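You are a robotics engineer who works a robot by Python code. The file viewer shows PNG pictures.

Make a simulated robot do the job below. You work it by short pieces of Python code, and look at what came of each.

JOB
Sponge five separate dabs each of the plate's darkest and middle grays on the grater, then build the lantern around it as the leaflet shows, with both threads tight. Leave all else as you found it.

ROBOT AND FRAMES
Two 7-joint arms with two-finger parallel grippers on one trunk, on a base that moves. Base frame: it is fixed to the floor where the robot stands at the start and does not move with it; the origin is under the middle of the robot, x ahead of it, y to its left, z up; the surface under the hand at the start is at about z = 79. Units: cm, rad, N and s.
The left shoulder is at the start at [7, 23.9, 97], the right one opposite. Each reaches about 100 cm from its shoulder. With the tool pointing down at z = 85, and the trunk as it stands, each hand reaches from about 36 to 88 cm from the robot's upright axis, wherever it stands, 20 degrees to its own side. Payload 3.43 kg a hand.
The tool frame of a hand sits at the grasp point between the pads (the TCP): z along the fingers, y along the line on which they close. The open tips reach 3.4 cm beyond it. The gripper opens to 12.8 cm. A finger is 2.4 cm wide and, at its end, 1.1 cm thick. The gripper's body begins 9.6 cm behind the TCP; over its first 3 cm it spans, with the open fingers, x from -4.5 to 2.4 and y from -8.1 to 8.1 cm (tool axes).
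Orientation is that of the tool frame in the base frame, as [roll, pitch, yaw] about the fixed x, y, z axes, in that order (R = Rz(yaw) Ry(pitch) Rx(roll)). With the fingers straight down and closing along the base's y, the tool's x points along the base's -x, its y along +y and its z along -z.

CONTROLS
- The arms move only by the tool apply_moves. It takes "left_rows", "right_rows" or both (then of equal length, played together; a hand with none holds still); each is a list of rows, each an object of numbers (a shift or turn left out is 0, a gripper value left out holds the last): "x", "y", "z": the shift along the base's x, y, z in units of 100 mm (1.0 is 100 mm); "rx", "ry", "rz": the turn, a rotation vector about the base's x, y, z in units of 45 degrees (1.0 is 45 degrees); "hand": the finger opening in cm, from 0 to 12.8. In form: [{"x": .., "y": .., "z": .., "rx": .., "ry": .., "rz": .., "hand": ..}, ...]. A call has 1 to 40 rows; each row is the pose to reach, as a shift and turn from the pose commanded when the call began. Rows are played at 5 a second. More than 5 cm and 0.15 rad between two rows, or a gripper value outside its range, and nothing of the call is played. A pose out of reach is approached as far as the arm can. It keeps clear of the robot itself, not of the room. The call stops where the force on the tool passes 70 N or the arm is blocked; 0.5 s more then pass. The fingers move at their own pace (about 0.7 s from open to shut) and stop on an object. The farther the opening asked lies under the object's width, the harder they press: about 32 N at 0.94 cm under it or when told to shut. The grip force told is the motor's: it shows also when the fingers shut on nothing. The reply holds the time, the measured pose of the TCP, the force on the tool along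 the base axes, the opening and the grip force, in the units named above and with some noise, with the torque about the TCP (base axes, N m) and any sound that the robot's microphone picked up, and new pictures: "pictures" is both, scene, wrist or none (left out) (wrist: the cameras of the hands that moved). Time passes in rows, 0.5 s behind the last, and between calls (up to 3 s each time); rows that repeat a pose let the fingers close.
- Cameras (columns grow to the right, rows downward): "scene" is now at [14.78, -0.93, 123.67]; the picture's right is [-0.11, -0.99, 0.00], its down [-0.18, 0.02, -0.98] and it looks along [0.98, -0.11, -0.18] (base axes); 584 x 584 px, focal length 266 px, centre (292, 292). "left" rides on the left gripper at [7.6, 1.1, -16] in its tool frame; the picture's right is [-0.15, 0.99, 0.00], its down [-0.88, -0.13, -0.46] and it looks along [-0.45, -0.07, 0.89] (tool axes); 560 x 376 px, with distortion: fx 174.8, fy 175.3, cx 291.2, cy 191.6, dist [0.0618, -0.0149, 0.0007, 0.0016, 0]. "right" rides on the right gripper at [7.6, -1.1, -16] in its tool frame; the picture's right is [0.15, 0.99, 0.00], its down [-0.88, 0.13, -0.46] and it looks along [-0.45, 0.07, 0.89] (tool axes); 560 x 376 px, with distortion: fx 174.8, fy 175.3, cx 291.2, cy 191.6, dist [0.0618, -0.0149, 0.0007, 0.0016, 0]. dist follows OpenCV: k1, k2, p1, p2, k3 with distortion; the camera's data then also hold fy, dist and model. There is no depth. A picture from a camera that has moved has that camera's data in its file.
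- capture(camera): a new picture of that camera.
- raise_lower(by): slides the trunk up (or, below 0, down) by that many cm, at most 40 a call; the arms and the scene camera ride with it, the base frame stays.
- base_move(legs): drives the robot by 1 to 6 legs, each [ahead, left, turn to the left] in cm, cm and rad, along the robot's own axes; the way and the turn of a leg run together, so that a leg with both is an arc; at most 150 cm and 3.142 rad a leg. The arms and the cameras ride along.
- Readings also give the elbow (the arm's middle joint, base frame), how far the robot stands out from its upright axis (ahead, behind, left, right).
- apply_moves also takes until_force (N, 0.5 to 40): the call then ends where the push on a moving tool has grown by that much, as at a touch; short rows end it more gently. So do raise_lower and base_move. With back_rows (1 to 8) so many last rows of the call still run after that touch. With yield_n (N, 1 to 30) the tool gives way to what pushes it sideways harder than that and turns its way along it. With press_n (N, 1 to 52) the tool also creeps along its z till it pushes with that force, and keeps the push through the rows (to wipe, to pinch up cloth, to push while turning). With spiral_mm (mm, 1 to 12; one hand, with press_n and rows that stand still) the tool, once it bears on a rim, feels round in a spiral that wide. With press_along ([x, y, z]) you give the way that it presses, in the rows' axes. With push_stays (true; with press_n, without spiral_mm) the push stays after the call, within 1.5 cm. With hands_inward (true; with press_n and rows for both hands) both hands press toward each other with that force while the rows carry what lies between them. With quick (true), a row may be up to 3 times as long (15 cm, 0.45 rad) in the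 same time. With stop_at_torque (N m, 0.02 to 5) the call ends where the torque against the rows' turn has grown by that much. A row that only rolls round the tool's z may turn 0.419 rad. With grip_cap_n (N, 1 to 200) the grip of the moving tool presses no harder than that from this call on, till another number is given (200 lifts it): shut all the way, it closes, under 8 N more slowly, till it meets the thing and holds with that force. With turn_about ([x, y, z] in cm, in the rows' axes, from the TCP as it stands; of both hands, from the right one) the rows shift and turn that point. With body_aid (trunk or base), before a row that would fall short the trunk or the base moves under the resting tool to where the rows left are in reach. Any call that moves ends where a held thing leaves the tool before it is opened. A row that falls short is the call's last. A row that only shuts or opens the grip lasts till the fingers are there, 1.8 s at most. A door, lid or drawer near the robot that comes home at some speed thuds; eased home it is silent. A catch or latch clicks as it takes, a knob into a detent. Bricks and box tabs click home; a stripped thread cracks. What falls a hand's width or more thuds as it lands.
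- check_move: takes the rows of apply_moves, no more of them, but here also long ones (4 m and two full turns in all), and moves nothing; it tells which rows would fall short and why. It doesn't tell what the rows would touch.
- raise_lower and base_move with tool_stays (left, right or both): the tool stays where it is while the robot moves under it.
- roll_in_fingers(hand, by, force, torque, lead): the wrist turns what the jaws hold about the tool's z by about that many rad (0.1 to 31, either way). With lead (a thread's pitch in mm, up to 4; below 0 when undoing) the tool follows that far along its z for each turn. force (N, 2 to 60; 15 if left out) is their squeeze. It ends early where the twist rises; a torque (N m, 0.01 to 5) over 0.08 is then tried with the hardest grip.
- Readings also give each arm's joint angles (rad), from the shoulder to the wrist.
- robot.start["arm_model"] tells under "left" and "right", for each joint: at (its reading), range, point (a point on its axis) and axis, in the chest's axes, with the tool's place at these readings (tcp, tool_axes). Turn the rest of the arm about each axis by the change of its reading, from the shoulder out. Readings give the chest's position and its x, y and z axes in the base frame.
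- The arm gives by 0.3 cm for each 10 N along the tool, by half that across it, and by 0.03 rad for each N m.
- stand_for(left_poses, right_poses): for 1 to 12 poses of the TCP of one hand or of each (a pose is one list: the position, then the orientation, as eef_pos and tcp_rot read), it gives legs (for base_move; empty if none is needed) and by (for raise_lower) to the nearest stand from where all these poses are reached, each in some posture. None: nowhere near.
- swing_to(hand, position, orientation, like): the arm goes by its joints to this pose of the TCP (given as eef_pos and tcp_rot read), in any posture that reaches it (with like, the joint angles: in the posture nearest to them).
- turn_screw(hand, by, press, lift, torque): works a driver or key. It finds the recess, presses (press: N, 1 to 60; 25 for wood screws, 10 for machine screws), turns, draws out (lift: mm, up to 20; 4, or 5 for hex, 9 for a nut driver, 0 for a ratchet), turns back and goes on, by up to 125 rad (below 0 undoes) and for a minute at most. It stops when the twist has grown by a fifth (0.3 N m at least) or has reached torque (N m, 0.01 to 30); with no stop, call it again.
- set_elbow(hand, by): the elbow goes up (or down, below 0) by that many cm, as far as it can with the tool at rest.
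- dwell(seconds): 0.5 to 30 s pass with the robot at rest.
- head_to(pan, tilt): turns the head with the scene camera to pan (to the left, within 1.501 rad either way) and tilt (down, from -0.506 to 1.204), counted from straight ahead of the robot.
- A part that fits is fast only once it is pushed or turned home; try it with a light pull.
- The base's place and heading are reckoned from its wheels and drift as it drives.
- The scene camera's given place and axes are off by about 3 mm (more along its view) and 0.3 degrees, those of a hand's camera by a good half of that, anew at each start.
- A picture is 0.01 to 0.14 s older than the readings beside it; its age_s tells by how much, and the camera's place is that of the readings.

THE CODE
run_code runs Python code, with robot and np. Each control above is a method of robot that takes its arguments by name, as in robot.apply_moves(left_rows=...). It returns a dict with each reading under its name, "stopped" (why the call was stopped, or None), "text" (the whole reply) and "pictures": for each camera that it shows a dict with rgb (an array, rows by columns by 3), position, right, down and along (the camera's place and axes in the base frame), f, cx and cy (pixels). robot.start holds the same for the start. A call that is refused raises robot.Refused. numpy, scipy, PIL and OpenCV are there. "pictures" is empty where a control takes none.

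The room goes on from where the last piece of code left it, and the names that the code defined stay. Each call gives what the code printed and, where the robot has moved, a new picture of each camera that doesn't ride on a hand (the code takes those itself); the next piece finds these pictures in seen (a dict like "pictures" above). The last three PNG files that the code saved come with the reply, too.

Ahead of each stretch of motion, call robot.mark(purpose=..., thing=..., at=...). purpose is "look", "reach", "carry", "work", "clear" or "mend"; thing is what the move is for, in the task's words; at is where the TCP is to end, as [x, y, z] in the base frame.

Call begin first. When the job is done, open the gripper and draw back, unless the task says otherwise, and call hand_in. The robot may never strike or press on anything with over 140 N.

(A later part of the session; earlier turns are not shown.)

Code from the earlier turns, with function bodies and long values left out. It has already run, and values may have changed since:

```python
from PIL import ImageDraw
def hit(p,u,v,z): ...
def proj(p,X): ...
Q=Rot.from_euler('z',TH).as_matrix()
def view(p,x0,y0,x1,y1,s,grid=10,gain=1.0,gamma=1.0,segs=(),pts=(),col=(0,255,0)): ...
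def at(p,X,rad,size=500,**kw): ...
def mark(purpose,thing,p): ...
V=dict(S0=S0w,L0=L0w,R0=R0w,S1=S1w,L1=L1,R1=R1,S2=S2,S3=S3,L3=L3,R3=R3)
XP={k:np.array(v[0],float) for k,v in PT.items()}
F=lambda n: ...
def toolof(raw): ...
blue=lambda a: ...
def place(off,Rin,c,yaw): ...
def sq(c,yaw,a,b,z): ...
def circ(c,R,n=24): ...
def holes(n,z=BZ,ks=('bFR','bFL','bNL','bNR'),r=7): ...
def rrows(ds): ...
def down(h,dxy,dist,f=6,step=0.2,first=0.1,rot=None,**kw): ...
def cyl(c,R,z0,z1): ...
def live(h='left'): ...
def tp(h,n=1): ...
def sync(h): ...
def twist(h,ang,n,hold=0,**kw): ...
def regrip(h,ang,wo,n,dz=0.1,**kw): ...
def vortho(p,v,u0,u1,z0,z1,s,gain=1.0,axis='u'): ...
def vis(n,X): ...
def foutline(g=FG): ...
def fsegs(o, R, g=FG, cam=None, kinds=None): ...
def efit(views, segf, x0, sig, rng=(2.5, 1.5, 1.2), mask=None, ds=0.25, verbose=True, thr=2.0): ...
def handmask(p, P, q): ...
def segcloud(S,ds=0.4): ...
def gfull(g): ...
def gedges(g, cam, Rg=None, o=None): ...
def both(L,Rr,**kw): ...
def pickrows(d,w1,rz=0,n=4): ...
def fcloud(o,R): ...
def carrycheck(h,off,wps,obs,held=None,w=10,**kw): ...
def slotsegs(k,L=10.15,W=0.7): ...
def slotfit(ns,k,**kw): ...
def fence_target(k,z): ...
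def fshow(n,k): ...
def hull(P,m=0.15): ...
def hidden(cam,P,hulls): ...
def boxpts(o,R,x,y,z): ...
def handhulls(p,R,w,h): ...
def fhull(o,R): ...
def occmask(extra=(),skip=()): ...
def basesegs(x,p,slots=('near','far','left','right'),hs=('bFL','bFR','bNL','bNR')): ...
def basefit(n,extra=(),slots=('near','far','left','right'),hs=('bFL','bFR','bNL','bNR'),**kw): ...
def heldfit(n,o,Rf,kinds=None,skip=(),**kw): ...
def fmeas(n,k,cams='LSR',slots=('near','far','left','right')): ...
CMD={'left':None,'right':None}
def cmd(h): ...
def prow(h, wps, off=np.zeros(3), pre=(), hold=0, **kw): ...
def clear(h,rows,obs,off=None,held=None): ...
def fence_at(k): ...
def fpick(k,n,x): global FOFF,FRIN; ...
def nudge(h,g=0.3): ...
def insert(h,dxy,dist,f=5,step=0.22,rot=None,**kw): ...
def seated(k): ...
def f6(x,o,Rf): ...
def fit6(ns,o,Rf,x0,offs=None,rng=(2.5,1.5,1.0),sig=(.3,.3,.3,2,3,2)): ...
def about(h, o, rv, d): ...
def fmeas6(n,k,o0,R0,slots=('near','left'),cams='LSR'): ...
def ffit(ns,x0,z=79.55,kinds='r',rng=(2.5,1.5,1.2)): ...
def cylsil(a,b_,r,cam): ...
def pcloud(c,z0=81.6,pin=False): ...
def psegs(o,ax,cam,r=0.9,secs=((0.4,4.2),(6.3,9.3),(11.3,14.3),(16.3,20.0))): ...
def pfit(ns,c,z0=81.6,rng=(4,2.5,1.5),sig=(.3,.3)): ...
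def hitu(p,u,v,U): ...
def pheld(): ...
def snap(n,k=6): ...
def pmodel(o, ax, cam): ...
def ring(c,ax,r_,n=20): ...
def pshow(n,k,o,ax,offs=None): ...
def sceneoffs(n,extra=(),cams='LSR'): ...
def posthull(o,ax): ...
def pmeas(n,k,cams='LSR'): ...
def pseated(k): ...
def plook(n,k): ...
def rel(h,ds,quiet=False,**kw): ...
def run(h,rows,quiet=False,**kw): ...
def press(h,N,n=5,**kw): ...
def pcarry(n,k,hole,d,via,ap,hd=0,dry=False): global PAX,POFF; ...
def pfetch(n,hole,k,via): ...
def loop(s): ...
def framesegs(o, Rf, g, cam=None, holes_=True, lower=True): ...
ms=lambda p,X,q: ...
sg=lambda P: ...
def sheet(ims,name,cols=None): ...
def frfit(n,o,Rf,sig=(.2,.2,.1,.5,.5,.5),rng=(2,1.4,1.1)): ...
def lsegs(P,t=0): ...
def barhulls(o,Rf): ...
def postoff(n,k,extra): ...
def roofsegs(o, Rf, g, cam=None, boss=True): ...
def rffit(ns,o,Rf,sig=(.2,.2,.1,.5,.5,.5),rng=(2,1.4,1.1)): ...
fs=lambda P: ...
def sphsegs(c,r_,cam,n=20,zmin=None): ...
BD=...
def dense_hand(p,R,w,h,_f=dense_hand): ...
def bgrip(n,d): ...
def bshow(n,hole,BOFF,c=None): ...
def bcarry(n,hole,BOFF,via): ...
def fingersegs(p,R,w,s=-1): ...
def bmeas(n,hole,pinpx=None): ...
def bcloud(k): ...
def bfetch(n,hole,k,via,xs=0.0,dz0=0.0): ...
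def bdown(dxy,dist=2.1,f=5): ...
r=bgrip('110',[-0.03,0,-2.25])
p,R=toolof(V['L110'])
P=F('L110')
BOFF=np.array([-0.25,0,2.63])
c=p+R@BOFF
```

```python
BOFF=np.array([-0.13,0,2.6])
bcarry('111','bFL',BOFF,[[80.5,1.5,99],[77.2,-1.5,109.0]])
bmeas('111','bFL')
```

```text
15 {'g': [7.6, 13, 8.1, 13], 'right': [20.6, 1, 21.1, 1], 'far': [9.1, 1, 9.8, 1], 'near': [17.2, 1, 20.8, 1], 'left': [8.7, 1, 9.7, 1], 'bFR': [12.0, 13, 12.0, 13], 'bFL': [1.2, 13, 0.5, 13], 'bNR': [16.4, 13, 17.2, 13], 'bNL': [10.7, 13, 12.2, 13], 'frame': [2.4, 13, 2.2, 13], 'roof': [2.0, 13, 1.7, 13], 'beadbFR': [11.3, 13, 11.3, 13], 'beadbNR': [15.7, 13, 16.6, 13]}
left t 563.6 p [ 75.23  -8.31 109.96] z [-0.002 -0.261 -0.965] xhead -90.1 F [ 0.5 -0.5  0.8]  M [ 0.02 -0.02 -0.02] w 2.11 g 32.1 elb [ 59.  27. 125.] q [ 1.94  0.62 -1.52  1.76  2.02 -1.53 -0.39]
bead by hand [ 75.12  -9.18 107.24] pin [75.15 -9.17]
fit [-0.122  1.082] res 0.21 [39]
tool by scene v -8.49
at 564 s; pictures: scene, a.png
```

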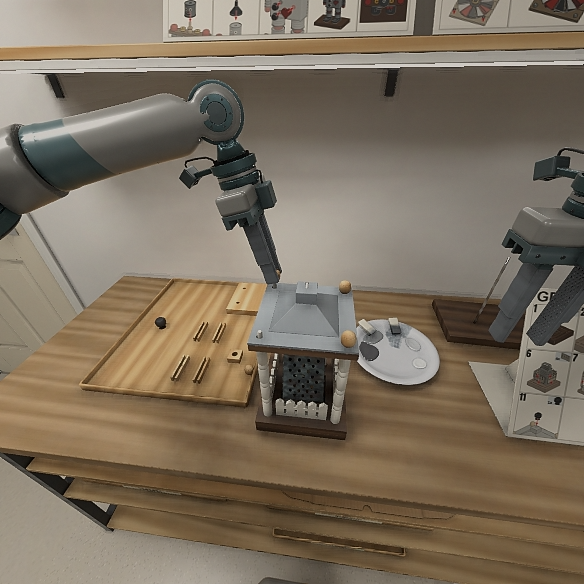

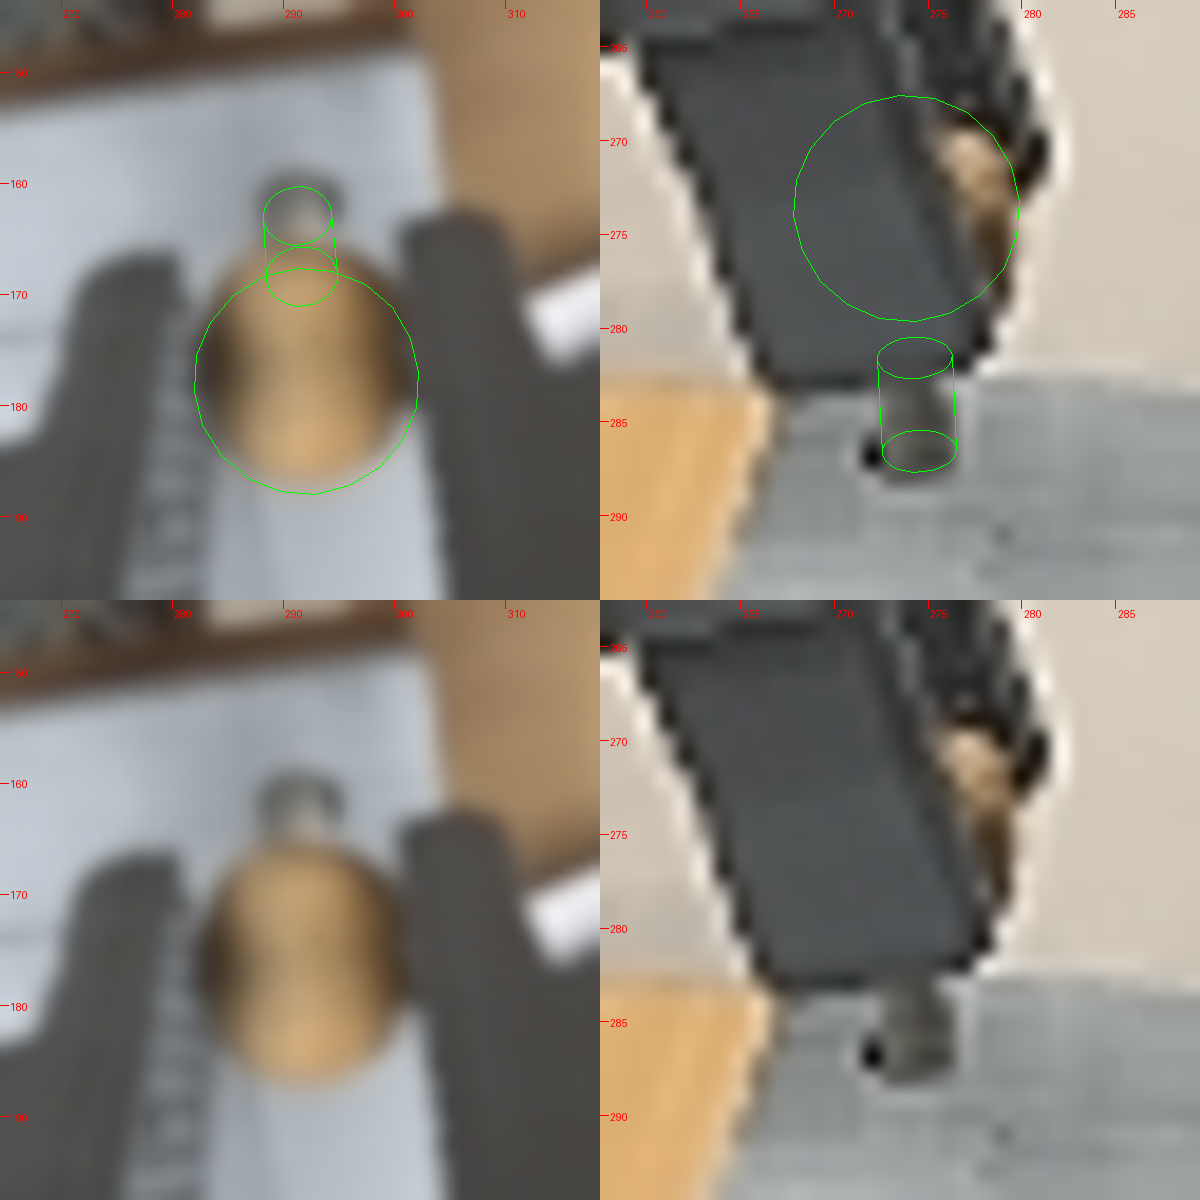

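```python
ims=[]
for n in range(98,112):
    k='L%d'%n
    if k not in V: continue
    p,R=toolof(V[k]); c=p+R@[0,0,2.6]
    print(n,p.round(2),'pads',c.round(2),V[k]['left_w'],'S' if 'S%d'%n in V else '', V[k]['left_pose'][0].round(2))
    if c[2]>104:
        hole=min(['bFR','bNR','bFL'],key=lambda h:np.linalg.norm(XP[h][:2]-c[:2])); t=XP[hole]; P=F(k)
        im=view(P,270,148,312,196,11,segs=[circ(t+[0,0,21.62],.5)],grid=5)
        ImageDraw.Draw(im).text((200,500),k,fill=(255,255,0)); ims.append(im)
sheet(ims,'a.png',4)
```

```text
98 [ 68.43 -16.04 110.96] pads [ 68.42 -16.04 108.36] 3.33 S [ 68.39 -15.88 111.07]
99 [81.58  3.25 85.57] pads [81.57  2.58 83.06] 3.92 S [81.51  3.34 85.4 ]
100 [81.57  3.23 83.49] pads [81.57  2.56 80.98] 2.11  [81.56  3.15 83.44]
101 [ 75.22 -21.94 109.81] pads [ 75.22 -22.61 107.3 ] 2.11 S [ 75.16 -21.93 109.74]
102 [ 75.32 -22.48 109.28] pads [ 75.31 -23.15 106.77] 2.11 S [ 75.38 -22.5  109.34]
103 [ 75.23 -22.49 109.23] pads [ 75.21 -23.16 106.72] 2.11 S [ 75.1  -22.37 109.36]
104 [ 75.23 -22.29 108.15] pads [ 75.23 -22.95 105.64] 2.11 S [ 75.06 -22.22 108.22]
105 [ 75.12 -22.36 108.19] pads [ 75.12 -23.03 105.68] 2.11 S [ 74.99 -22.31 108.17]
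106 [86.57 13.29 85.6 ] pads [86.57 12.61 83.09] 3.8 S [86.47 13.26 85.56]
107 [86.44 13.26 83.45] pads [86.44 12.59 80.94] 2.16  [86.53 13.32 83.34]
108 [ 61.71 -22.47 109.72] pads [ 61.72 -23.14 107.21] 2.16 S [ 61.78 -22.43 109.84]
109 [81.87 -1.01 85.72] pads [81.88 -1.69 83.22] 3.91 S [81.81 -1.04 85.78]
110 [81.86 -1.16 83.4 ] pads [81.86 -1.84 80.89] 2.11  [81.95 -1.11 83.61]
111 [ 75.13  -8.36 109.72] pads [ 75.12  -9.05 107.21] 2.11 S [ 75.23  -8.31 109.96]
at 564 s; pictures: a.png
```

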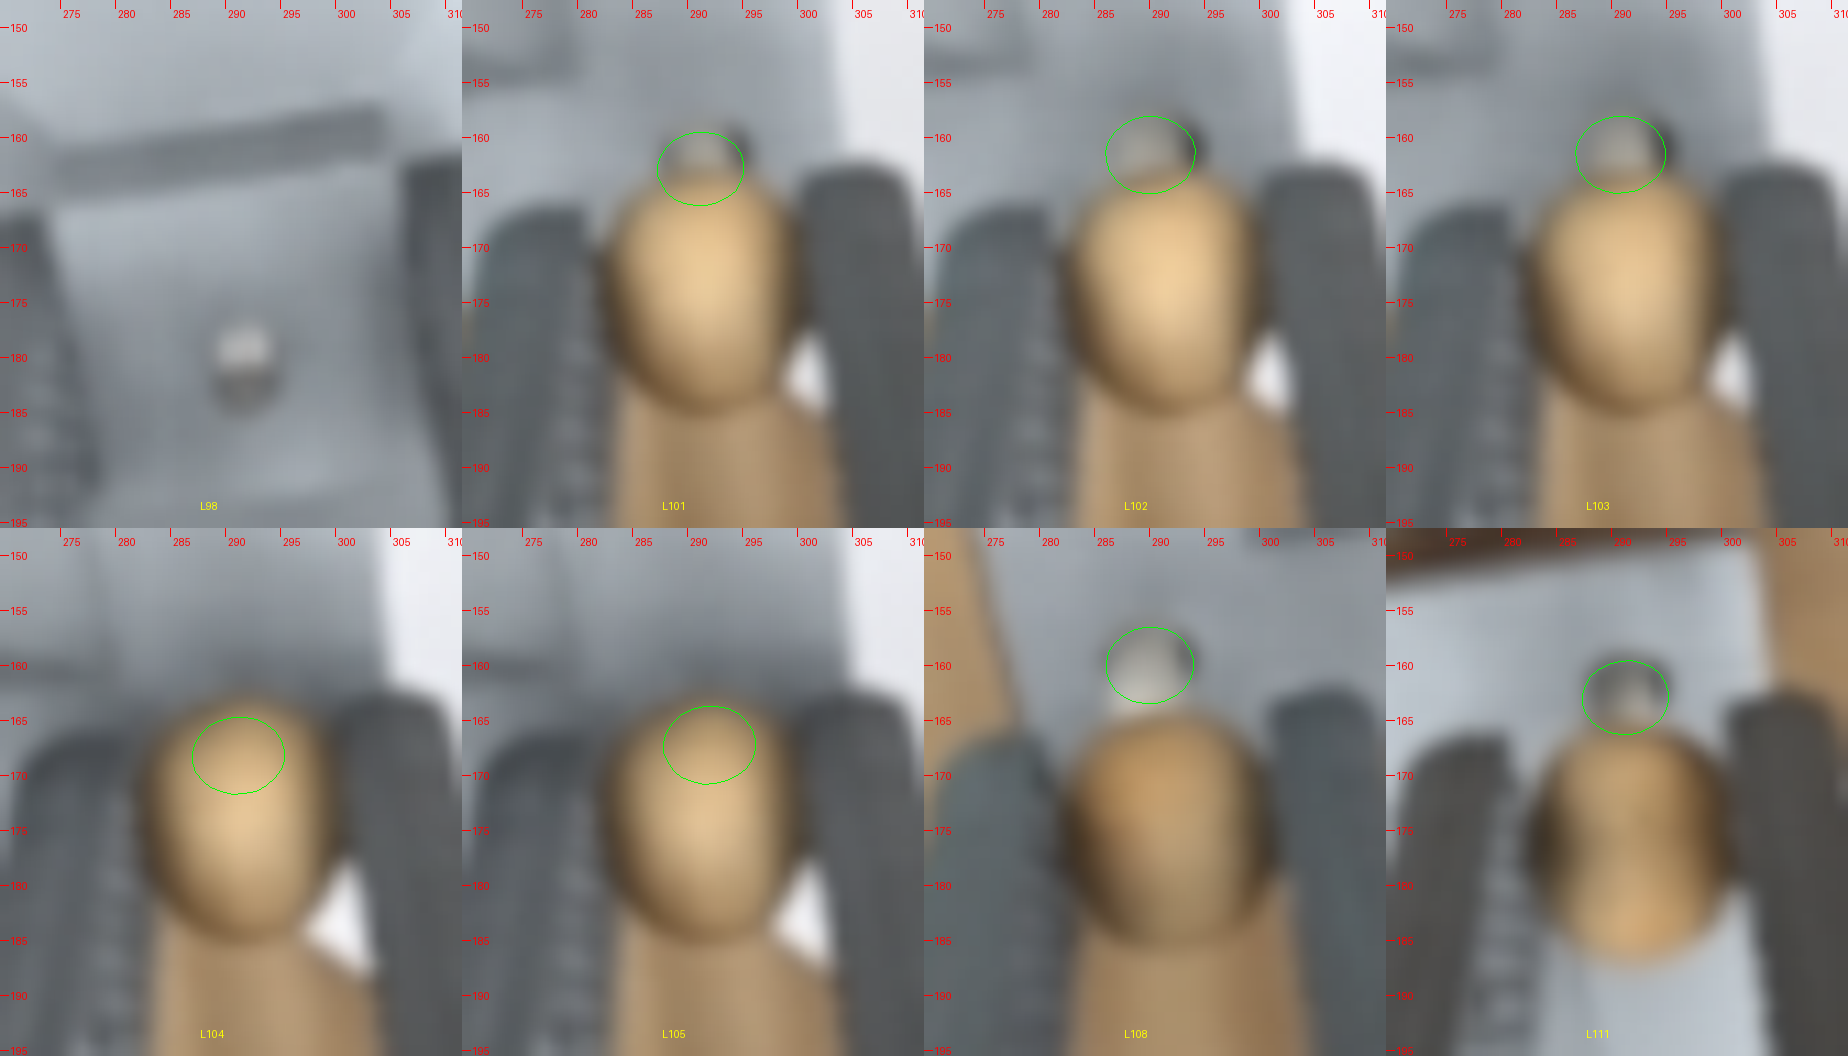

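```python
for n in ['101','102','103','104','105','108','111']:
    p,R=toolof(V['L'+n]); 
    try:
        q,_=bmeas(n,'bFL'); print(n,p.round(2),'scene-hand dv',round(q[1]-p[1],2))
    except Exception as e: print(n,e)
print([tp('left')[0].round(2) for _ in range(3)], CMD['left'][0])
```

```text
fit [-0.019  1.031] res 0.19 [44]
tool by scene v -21.96
101 [ 75.22 -21.94 109.81] scene-hand dv -0.02
fit [0.064 1.033] res 0.19 [46]
tool by scene v -22.41
102 [ 75.32 -22.48 109.28] scene-hand dv 0.06
fit [0.088 1.033] res 0.19 [46]
tool by scene v -22.41
103 [ 75.23 -22.49 109.23] scene-hand dv 0.09
fit [0.114 1.043] res 0.19 [44]
tool by scene v -22.18
104 [ 75.23 -22.29 108.15] scene-hand dv 0.11
fit [0.08  1.034] res 0.19 [44]
tool by scene v -22.28
105 [ 75.12 -22.36 108.19] scene-hand dv 0.08
fit [0.067 1.03 ] res 0.18 [45]
tool by scene v -22.41
108 [ 61.71 -22.47 109.72] scene-hand dv 0.07
fit [-0.122  1.082] res 0.21 [39]
tool by scene v -8.49
111 [ 75.13  -8.36 109.72] scene-hand dv -0.12
[array([ 75.13,  -8.36, 109.72]), array([ 75.13,  -8.36, 109.72]), array([ 75.13,  -8.36, 109.72])] [ 75.156  -8.363 109.726]
at 564 s; pictures: none, as the robot has not moved
```

```python
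mark('work','bead',[75.15,-8.4,108.05])
r=bdown((0.02,-0.04)); print(r['stopped']); print([l for l in r['text'].split('\n') if 'heard' in l.lower()])
```

```text
left t 566.9 p [ 75.11  -8.33 108.12] z [-0.002 -0.261 -0.965] xhead -90.1 F [ 0.   0.5 -0.9]  M [ 0.01 -0.02  0.01] w 2.11 g 32.1 elb [ 60.  27. 124.] q [ 1.92  0.63 -1.52  1.78  2.   -1.51 -0.38]
  >> ['heard: snap', "stopped in row 13 (left hand): the force on the tool changed by as much as was asked; the commanded pose now lies on the row's line, as far along as the tool got"]
bead [ 75.12  -9.29 105.59]
stopped in row 13 (left hand): the force on the tool changed by as much as was asked; the commanded pose now lies on the row's line, as far along as the tool got
['heard: snap']
at 567 s; pictures: scene
```

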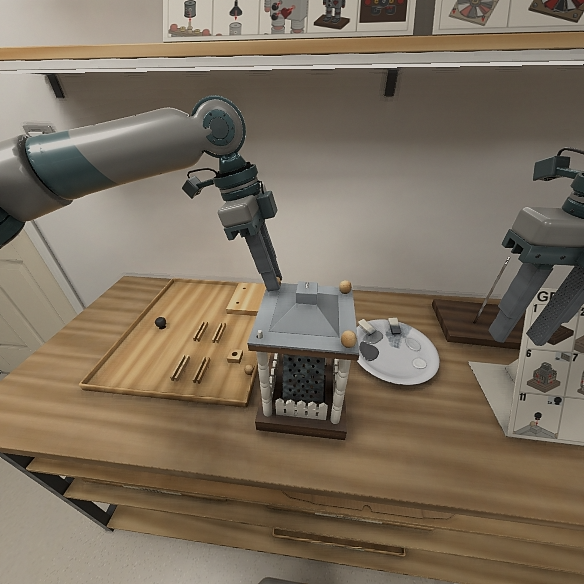

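```python
r=rel('left',[(0,0,.12),(0,0,.22),(0,0,.22),(0,0,.22)]); p,R=tp('left'); print('bead',(p+R@BOFF).round(2))
snap('112')
P=F('S112'); 
print(BD['b3'])
ims=[at(P,BD['b3'],5,700,segs=sphsegs(BD['b3'],1.15,P['position']),gain=1.2)]
P=F('L112'); ims.append(at(P,BD['b3'],5,700,segs=sphsegs(BD['b3'],1.15,P['position'])))
sheet(ims,'a.png')
```

```text
left t 567.7 p [ 75.13  -8.42 108.2 ] z [-0.002 -0.261 -0.965] xhead -90.1 F [-0.8  0.3 -1.7] Fm [ 0.51 -0.02 -1.56] M [-0.04 -0.    0.02] w 2.11 g 32.1 elb [ 60.  27. 124.] q [ 1.92  0.63 -1.52  1.78  2.   -1.51 -0.38]
bead [ 75.25  -9.26 105.8 ]
[72.83 -2.3  80.9 ]
at 568 s; pictures: scene, a.png
```

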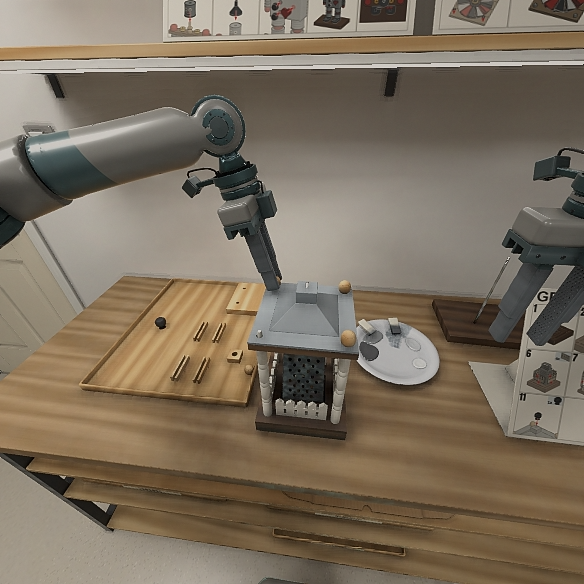

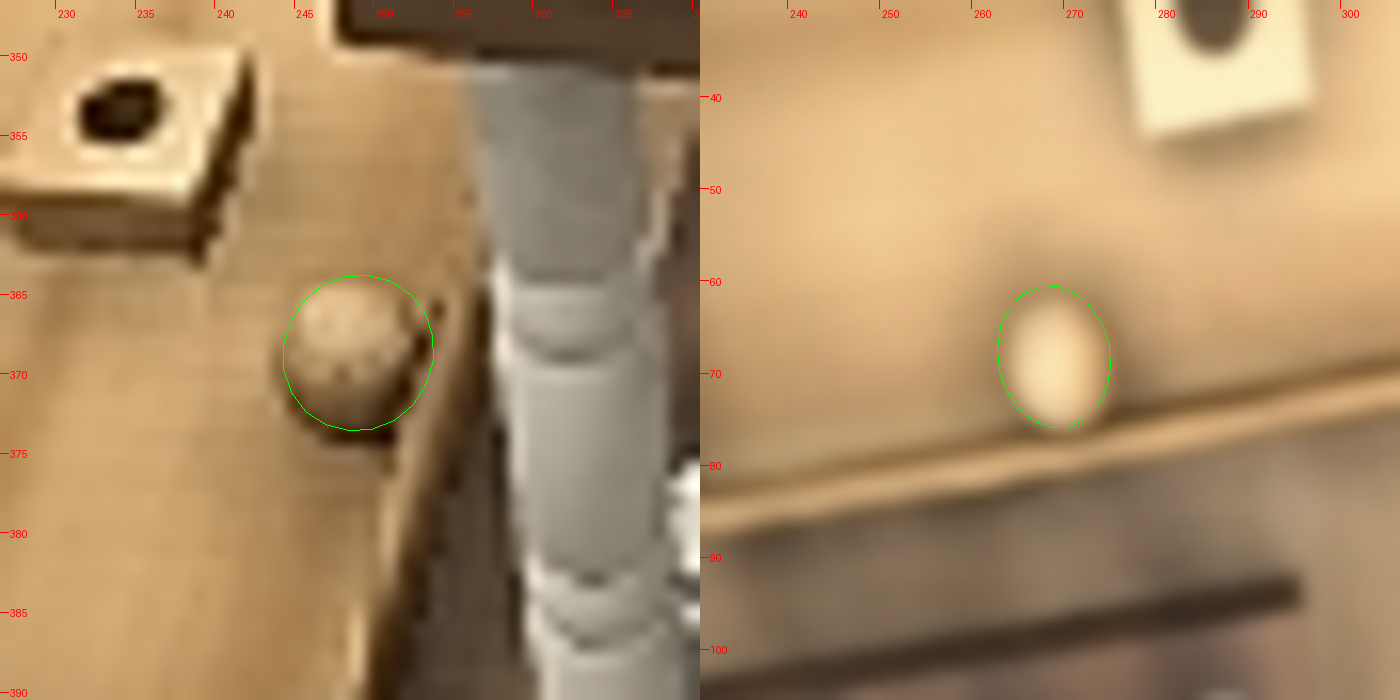

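```python
CMD['left']=None
bfetch('113','bFL','b3',[[74.5,-2.0,111.0],[73.2,0.5,101]],xs=-0.42,dz0=-0.18)
```

```text
17 {'g': [7.7, 12], 'right': [19.3, 12], 'far': [7.8, 12], 'near': [11.1, 12], 'left': [5.9, 12], 'bFR': [12.6, 1], 'bFL': [2.2, 1], 'bNR': [16.3, 1], 'bNL': [6.1, 12], 'frame': [2.9, 1], 'roof': [2.5, 1], 'beadbFR': [11.8, 1], 'beadbNR': [15.5, 1], 'beadbFL': [1.1, 1]}
left t 571.7 p [72.84 -0.96 85.53] z [-0.002 -0.261 -0.965] xhead -90.1 F [ 0.  -0.3  0.1]  M [ 0.07  0.01 -0.03] w 3.89 g 0.0 elb [ 56.  34. 111.] q [ 1.57  0.85 -1.66  2.    1.64 -1.25 -0.44]
[72.85  -1.157 85.556] [72.834 -1.153 85.485] bead - pads [-0.02 -0.45 -2.1 ]
at 572 s; pictures: scene, a.png
```

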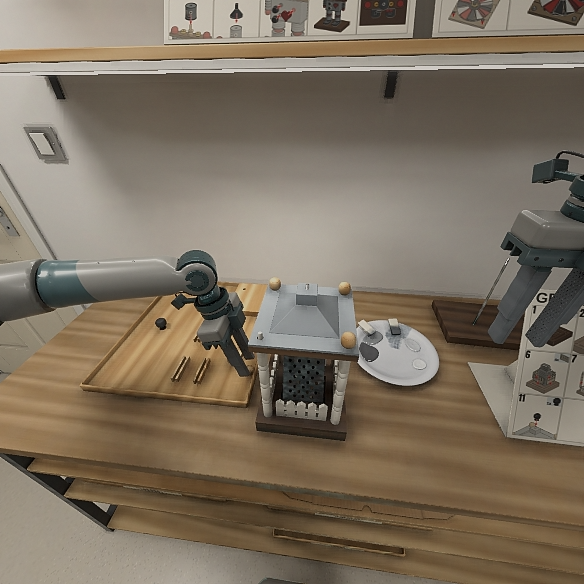

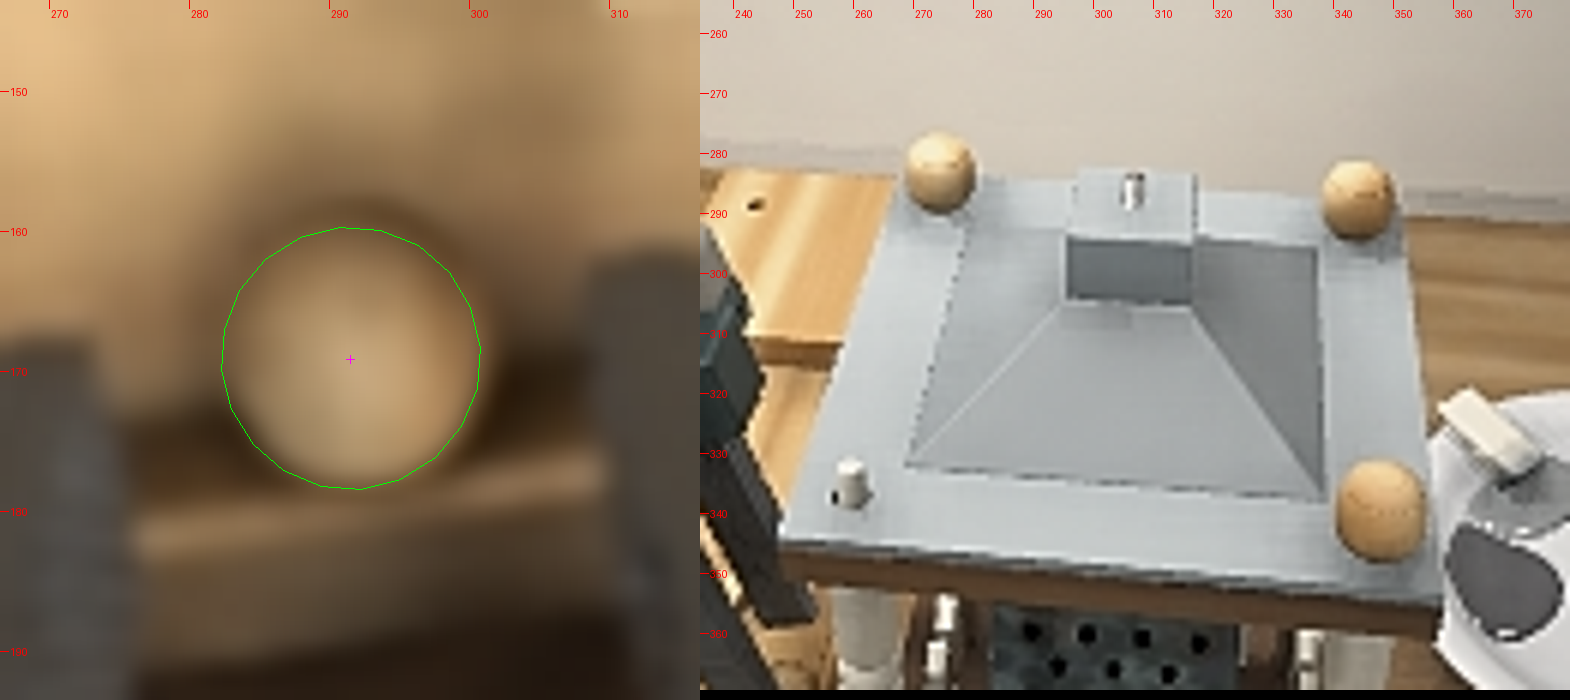

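```python
P=F('L113'); w=hit(P,291,179.7,81.2); print(w)
p,R=tp('left'); tip=p+[0,0,-2.1]+R@[-1.2,0,3.4]; print('finger corner',tip.round(2))
assert tip[1]-w[1]>0.1
mark('reach','bead',[72.83,-1.15,83.45])
r=bgrip('114',[-0.02,0,-2.08])
p,R=toolof(V['L114']); print(p.round(2), r['left_width'])
P=F('L114'); BOFF=np.array([-0.3,0,2.6]); c=p+R@BOFF
sheet([view(P,270,148,312,196,14,grid=5),view(F('L110'),270,148,312,196,14,grid=5)],'a.png')
```

```text
[72.552 -3.701 81.2  ]
finger corner [72.85 -3.2  80.49]
left t 573.9 p [72.84 -1.22 83.58] z [ 0.002 -0.261 -0.965] xhead -90.1 F [-0.   0.9  0.4] Fm [-0.14 -0.06  0.06] M [-0.02  0.    0.03] w 2.12 g 31.7 elb [ 56.  34. 110.] q [ 1.53  0.84 -1.67  2.    1.6  -1.22 -0.44]
[72.73 -1.07 83.51] 2.12
at 574 s; pictures: scene, a.png
```

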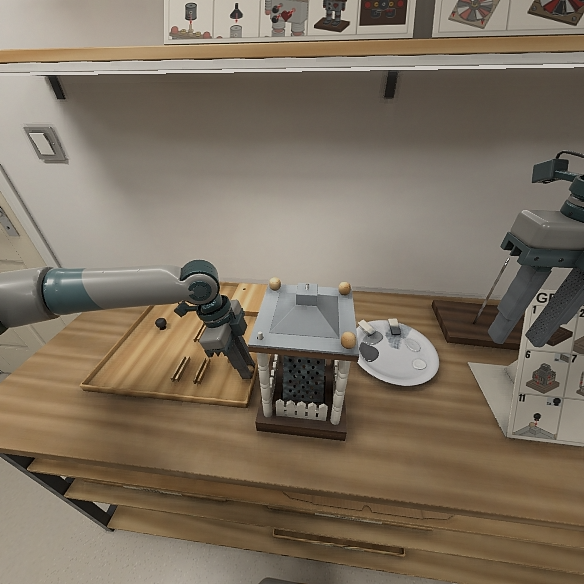

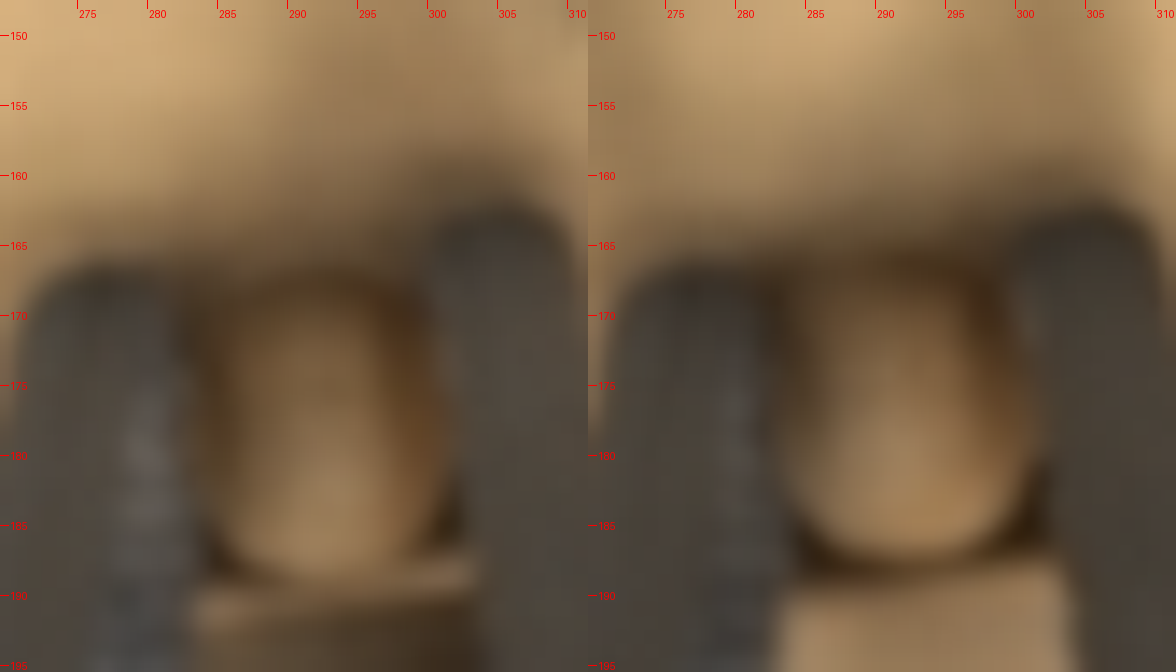

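```python
BOFF=np.array([-0.29,0,2.63])
bcarry('115','bNL',BOFF,[[69.5,0.5,97],[63.5,-2.0,109.0]])
bmeas('115','bNL')
P=F('L115'); t=XP['bNL']; print(tp('left')[0], CMD['left'][0])
sheet([view(P,270,148,312,196,14,segs=[circ(t+[0,0,21.62],.5)],grid=5),view(F('L111'),270,148,312,196,14,segs=[circ(XP['bFL']+[0,0,21.62],.5)],grid=5)],'b.png')
```

```text
15 {'g': [7.7, 13, 8.1, 13], 'right': [19.6, 1, 19.5, 1], 'far': [8.1, 1, 8.0, 1], 'near': [11.8, 1, 12.8, 3], 'left': [6.0, 1, 5.9, 1], 'bFR': [16.5, 13, 17.3, 13], 'bFL': [3.9, 1, 5.4, 1], 'bNR': [12.2, 13, 12.0, 13], 'bNL': [1.2, 14, 0.5, 13], 'frame': [2.3, 14, 2.2, 14], 'roof': [1.9, 13, 1.7, 13], 'beadbFR': [15.8, 13, 16.6, 13], 'beadbNR': [11.5, 13, 11.3, 13], 'beadbFL': [4.4, 2, 9.9, 7]}
left t 577.3 p [ 61.45  -8.32 109.73] z [ 0.002 -0.261 -0.965] xhead -90.1 F [ 0.5  0.1 -0.8]  M [-0.04  0.01  0.01] w 2.13 g 32.1 elb [ 56.  31. 127.] q [ 2.02  0.73 -1.46  2.17  2.1  -1.44 -0.08]
bead by hand [ 61.49  -9.39 107.25] pin [61.56 -9.25]
fit [-0.044  1.117] res 0.21 [35]
tool by scene v -8.48
[ 61.482  -8.433 109.718] [ 61.532  -8.313 109.683]
at 577 s; pictures: scene, a.png, b.png
```

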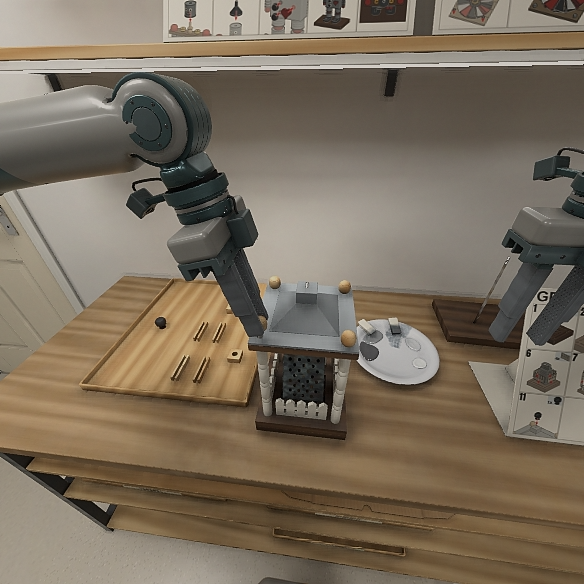

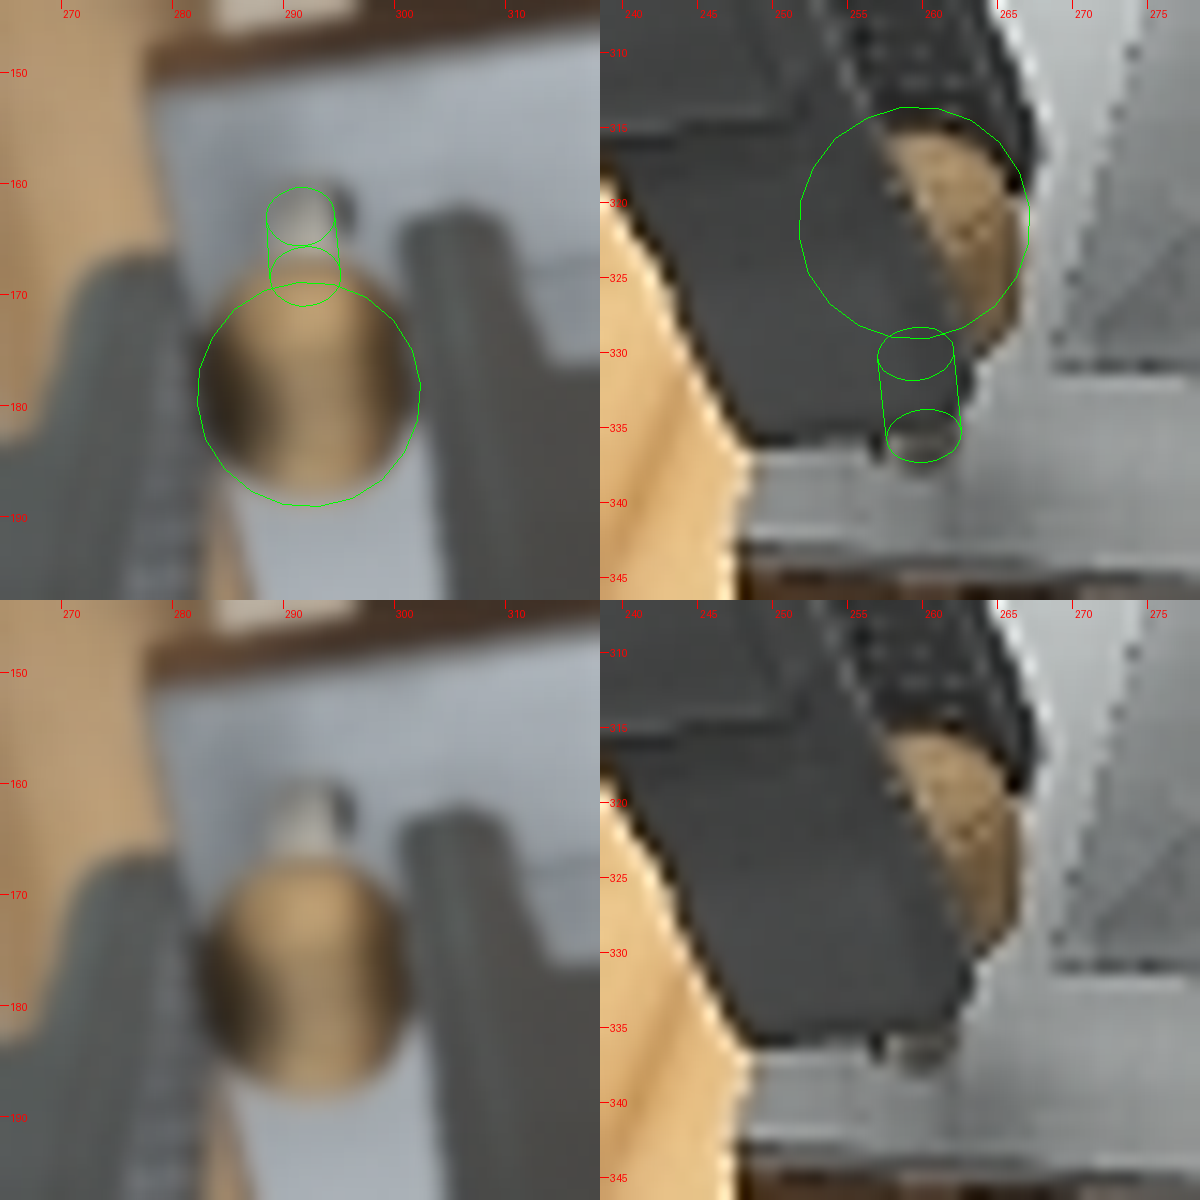

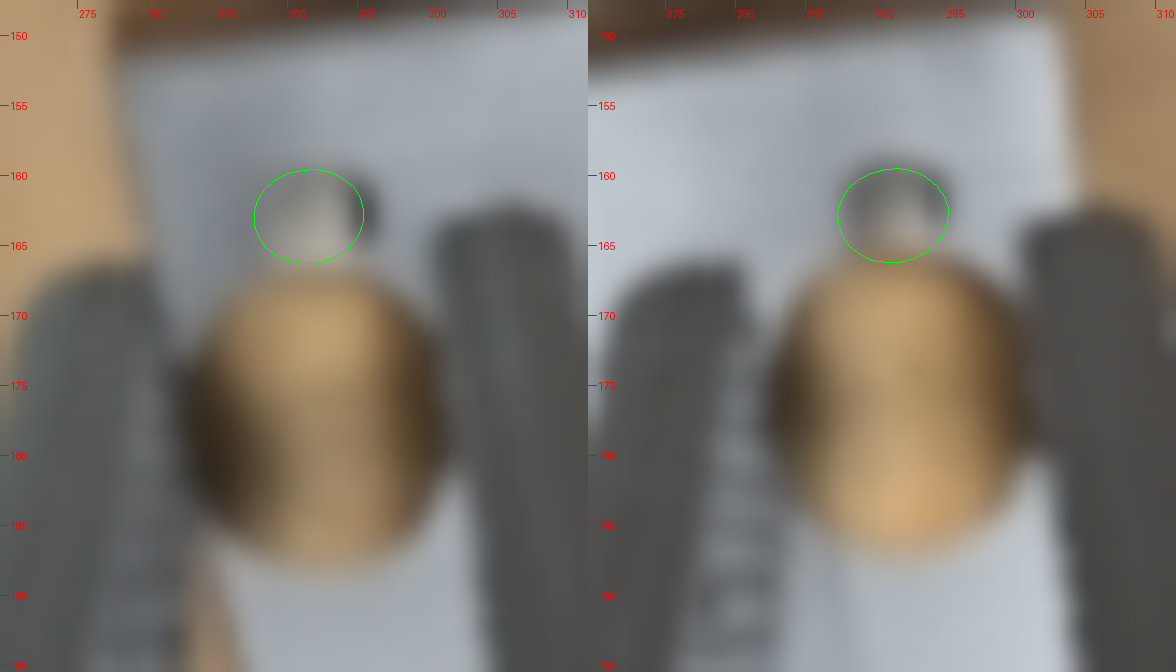

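```python
mark('work','bead',[61.55,-8.3,108.05])
r=bdown((0.05,0.08)); 
ok='snap' in r['text']; print(ok)
if ok:
    r=rel('left',[(0,0,.12),(0,0,.24),(0,0,.24),(0,0,.24)]); p,R=tp('left'); print('bead',(p+R@BOFF).round(2))
snap('116')
```

```text
left t 580.6 p [ 61.63  -8.18 108.09] z [ 0.002 -0.261 -0.965] xhead -90.1 F [ 0.1 -0.   0.6]  M [-0.01 -0.01 -0.01] w 2.13 g 32.5 elb [ 56.  31. 126.] q [ 1.99  0.74 -1.47  2.19  2.06 -1.43 -0.07]
  >> ['heard: snap', "stopped in row 13 (left hand): the force on the tool changed by as much as was asked; the commanded pose now lies on the row's line, as far along as the tool got"]
bead [ 61.67  -9.28 105.69]
True
left t 581.5 p [ 61.69  -8.18 108.29] z [ 0.002 -0.261 -0.965] xhead -90.1 F [ 0.4 -0.2 -2. ] Fm [-0.25 -0.62 -2.24] M [0.03 0.03 0.05] w 2.13 g 32.3 elb [ 56.  31. 125.] q [ 1.99  0.74 -1.47  2.19  2.06 -1.43 -0.07]
bead [ 61.68  -9.22 105.75]
at 582 s; pictures: scene
```

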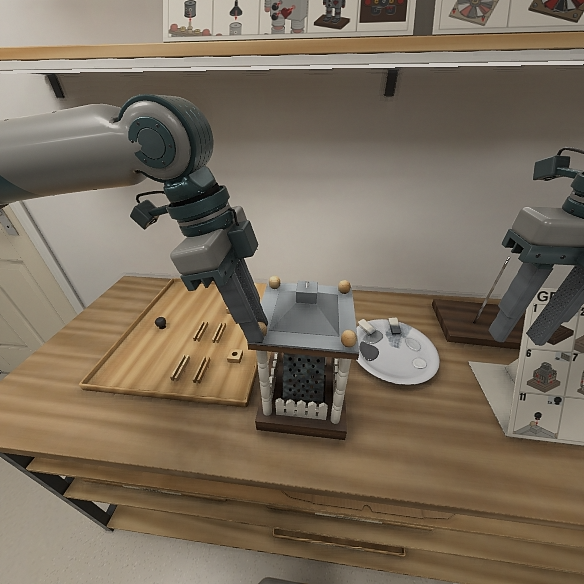

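```python
K0=np.array([85.6,27,81.4])
c=[]
for k in V:
    if k[0] in 'LSR' and k[1:].isdigit():
        try:
            P=F(k); q=proj(P,K0); H_,W_=P['rgb'].shape[:2]
            if 8<q[0]<W_-8 and 8<q[1]<H_-8: c.append((round(float(np.linalg.norm(P['position']-K0)),1),k,q.round(0).tolist(),P['position'].round(0).tolist()))
        except Exception as e: pass
c.sort(); 
for x in c[:16]: print(x)
ims=[]
for x in c[:11]+[(0,'S116')]:
    im=at(F(x[1]),K0,3.5,460,gain=1.6,gamma=0.7,pts=[K0]); ImageDraw.Draw(im).text((200,440),x[1],fill=(255,255,0)); ims.append(im)
sheet(ims,'a.png',4)
sheet([view(F('S116'),505,390,584,445,10,gain=1.1)],'b.png')
```

```text
(20.0, 'L92', [214.0, 163.0], [94.0, 31.0, 99.0])
(22.1, 'L91', [223.0, 156.0], [94.0, 31.0, 101.0])
(24.4, 'L96', [385.0, 148.0], [75.0, 34.0, 103.0])
(26.7, 'L95', [374.0, 143.0], [76.0, 34.0, 105.0])
(27.6, 'L69', [279.0, 10.0], [86.0, 12.0, 105.0])
(27.9, 'L73', [287.0, 78.0], [86.0, 17.0, 108.0])
(30.5, 'L68', [283.0, 34.0], [86.0, 12.0, 108.0])
(30.6, 'L65', [283.0, 34.0], [86.0, 12.0, 108.0])
(30.6, 'L67', [283.0, 34.0], [86.0, 12.0, 108.0])
(34.0, 'L52', [517.0, 154.0], [70.0, 6.0, 103.0])
(34.3, 'L51', [521.0, 154.0], [70.0, 5.0, 103.0])
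(35.5, 'L44', [486.0, 100.0], [82.0, 3.0, 107.0])
(36.0, 'L50', [486.0, 145.0], [70.0, 6.0, 106.0])
(38.2, 'L3', [356.0, 148.0], [75.0, 16.0, 116.0])
(38.4, 'L56', [480.0, 266.0], [61.0, 4.0, 100.0])
(40.1, 'L55', [459.0, 247.0], [61.0, 4.0, 103.0])
at 582 s; pictures: a.png, b.png
```

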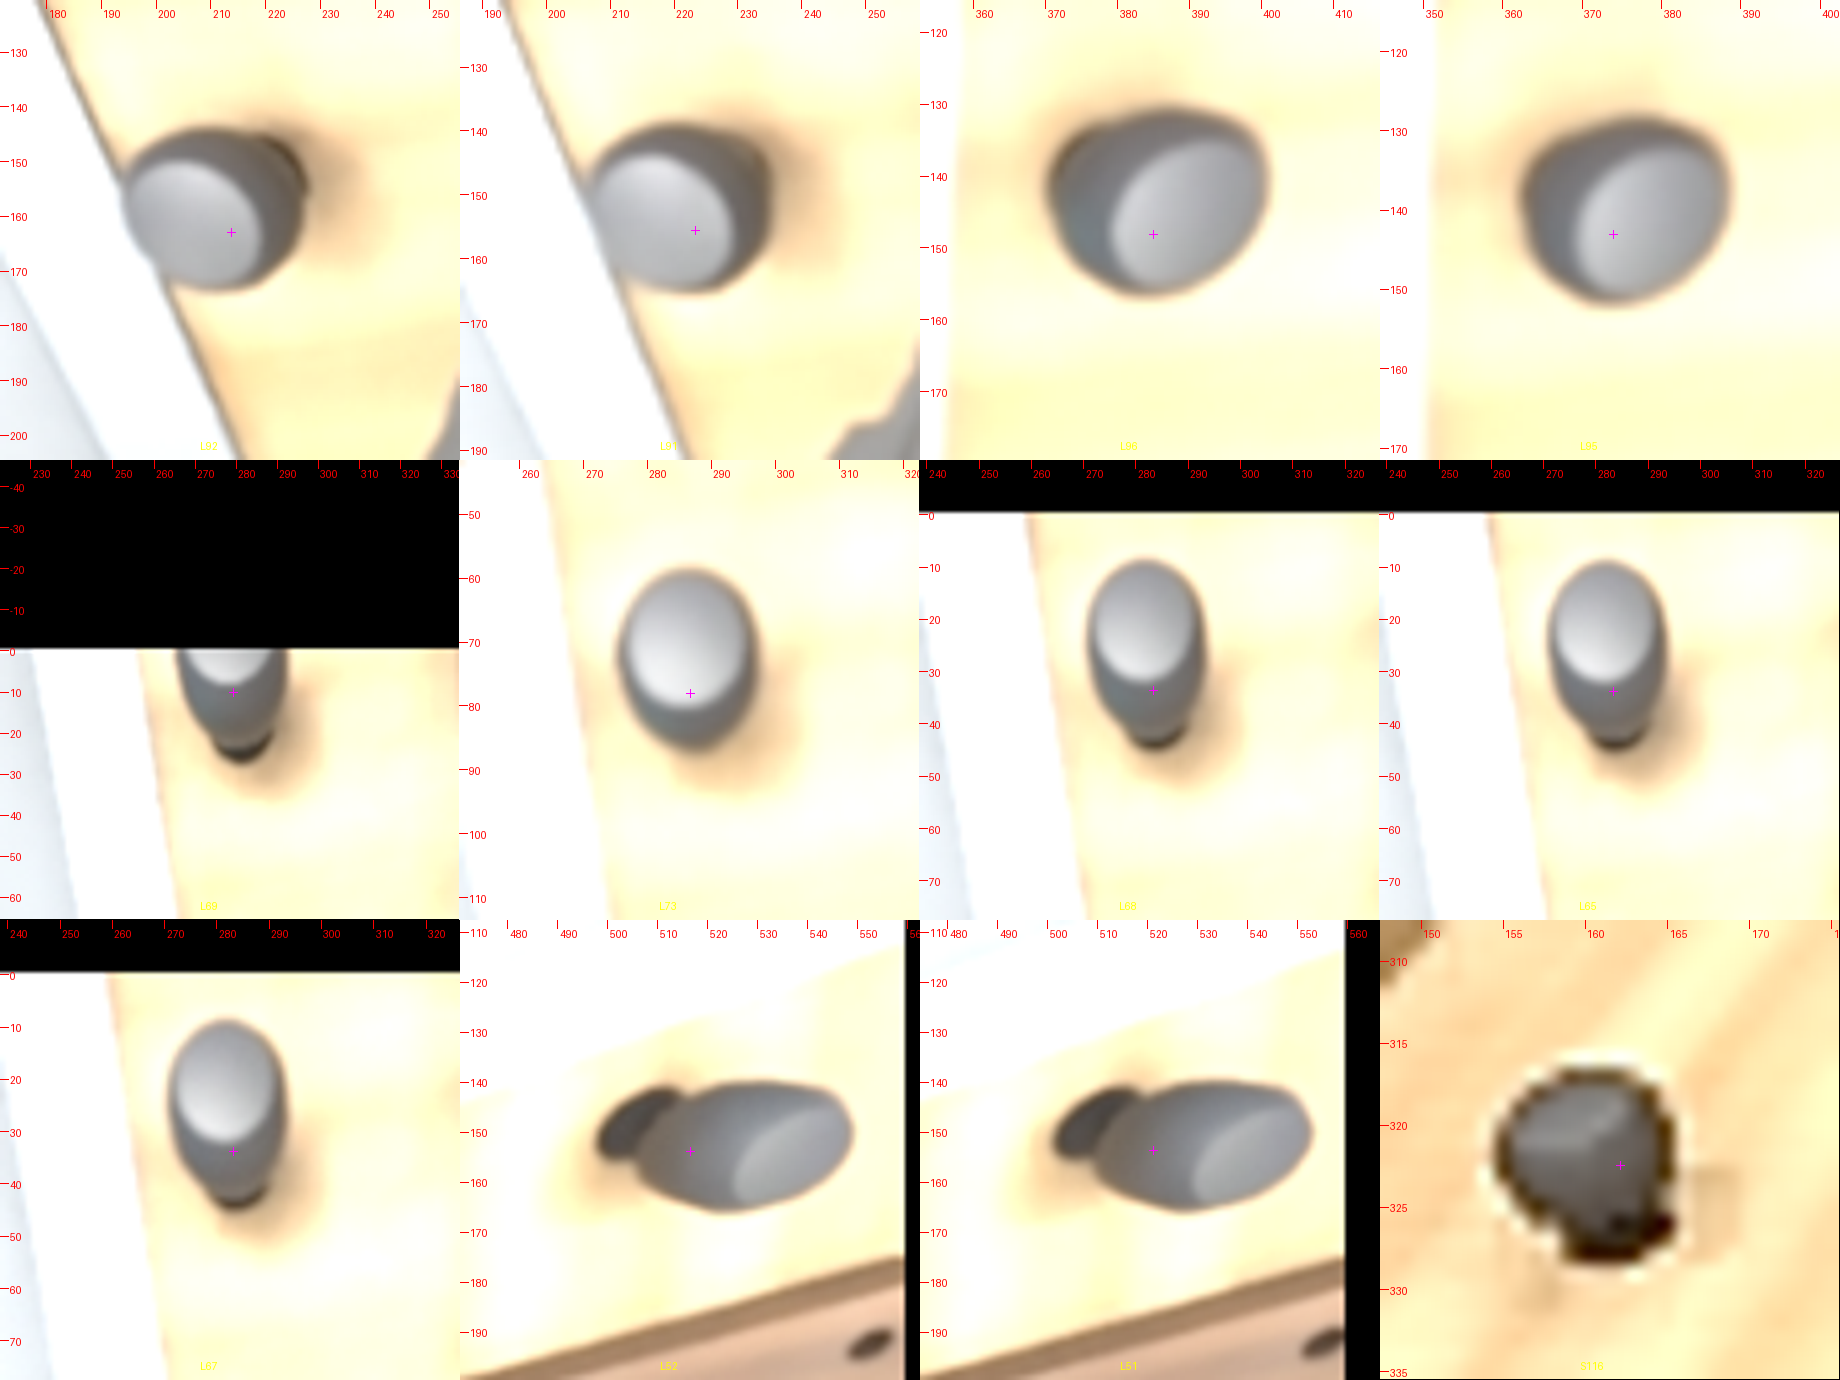

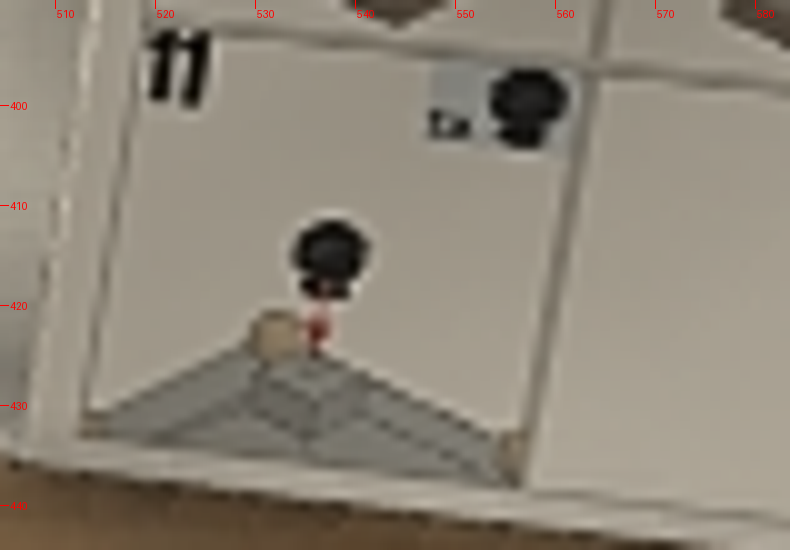

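```python
# top-disc centres picked in the pictures
pk={'L92':(204.8,161.0),'L91':(216.2,155.5),'L96':(389.8,145.5),'L95':(377.8,141.8),'L73':(285.7,69.3),'L68':(281.2,20.2)}
from scipy.optimize import least_squares
s=least_squares(lambda X:np.concatenate([proj(F(k),X)-np.array(v) for k,v in pk.items()]),K0); print(s.x,s.fun.round(1))
```

```text
[85.498 27.547 82.714] [ 0.2  1.1  0.3 -1.4  0.5  0.7  0.1 -0.8 -1.1 -0.6 -0.3  0.7]
at 582 s; pictures: none, as the robot has not moved
```

```python
def lp(P): return [[np.array(a),np.array(b)] for a,b in zip(P[:-1],P[1:])]
ks=['L92','L91','L96','L95','L73','L68','L52','L50']
x=efit([F(k) for k in ks[:6]],lambda x,q:lp(circ(x[:3],x[3],24)),[85.5,27.55,82.75,1.15],[.3,.3,.3,.2],rng=(1.5,1.2,1.0),ds=0.1)
KT=x.copy()
def ksegs(c,cam,zt=82.75,rt=1.15,zb=81.85,rb=1.45,rf=0.9):
    return lp(circ([c[0],c[1],zt],rt))+sphsegs(np.array([c[0],c[1],zb]),rb,cam)+lp(circ([c[0],c[1],79.55],rf))
ims=[]
for k in ks[:7]+['S116']:
    P=F(k); ims.append(at(P,[x[0],x[1],81.4],2.8,460,gain=1.3,gamma=0.75,segs=ksegs(x,P['position'],x[2],x[3])))
sheet(ims,'a.png',4)
```

```text
fit [85.63  27.501 82.786  1.174] res 0.33 [52, 51, 27, 54, 62, 40]
at 582 s; pictures: a.png
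```

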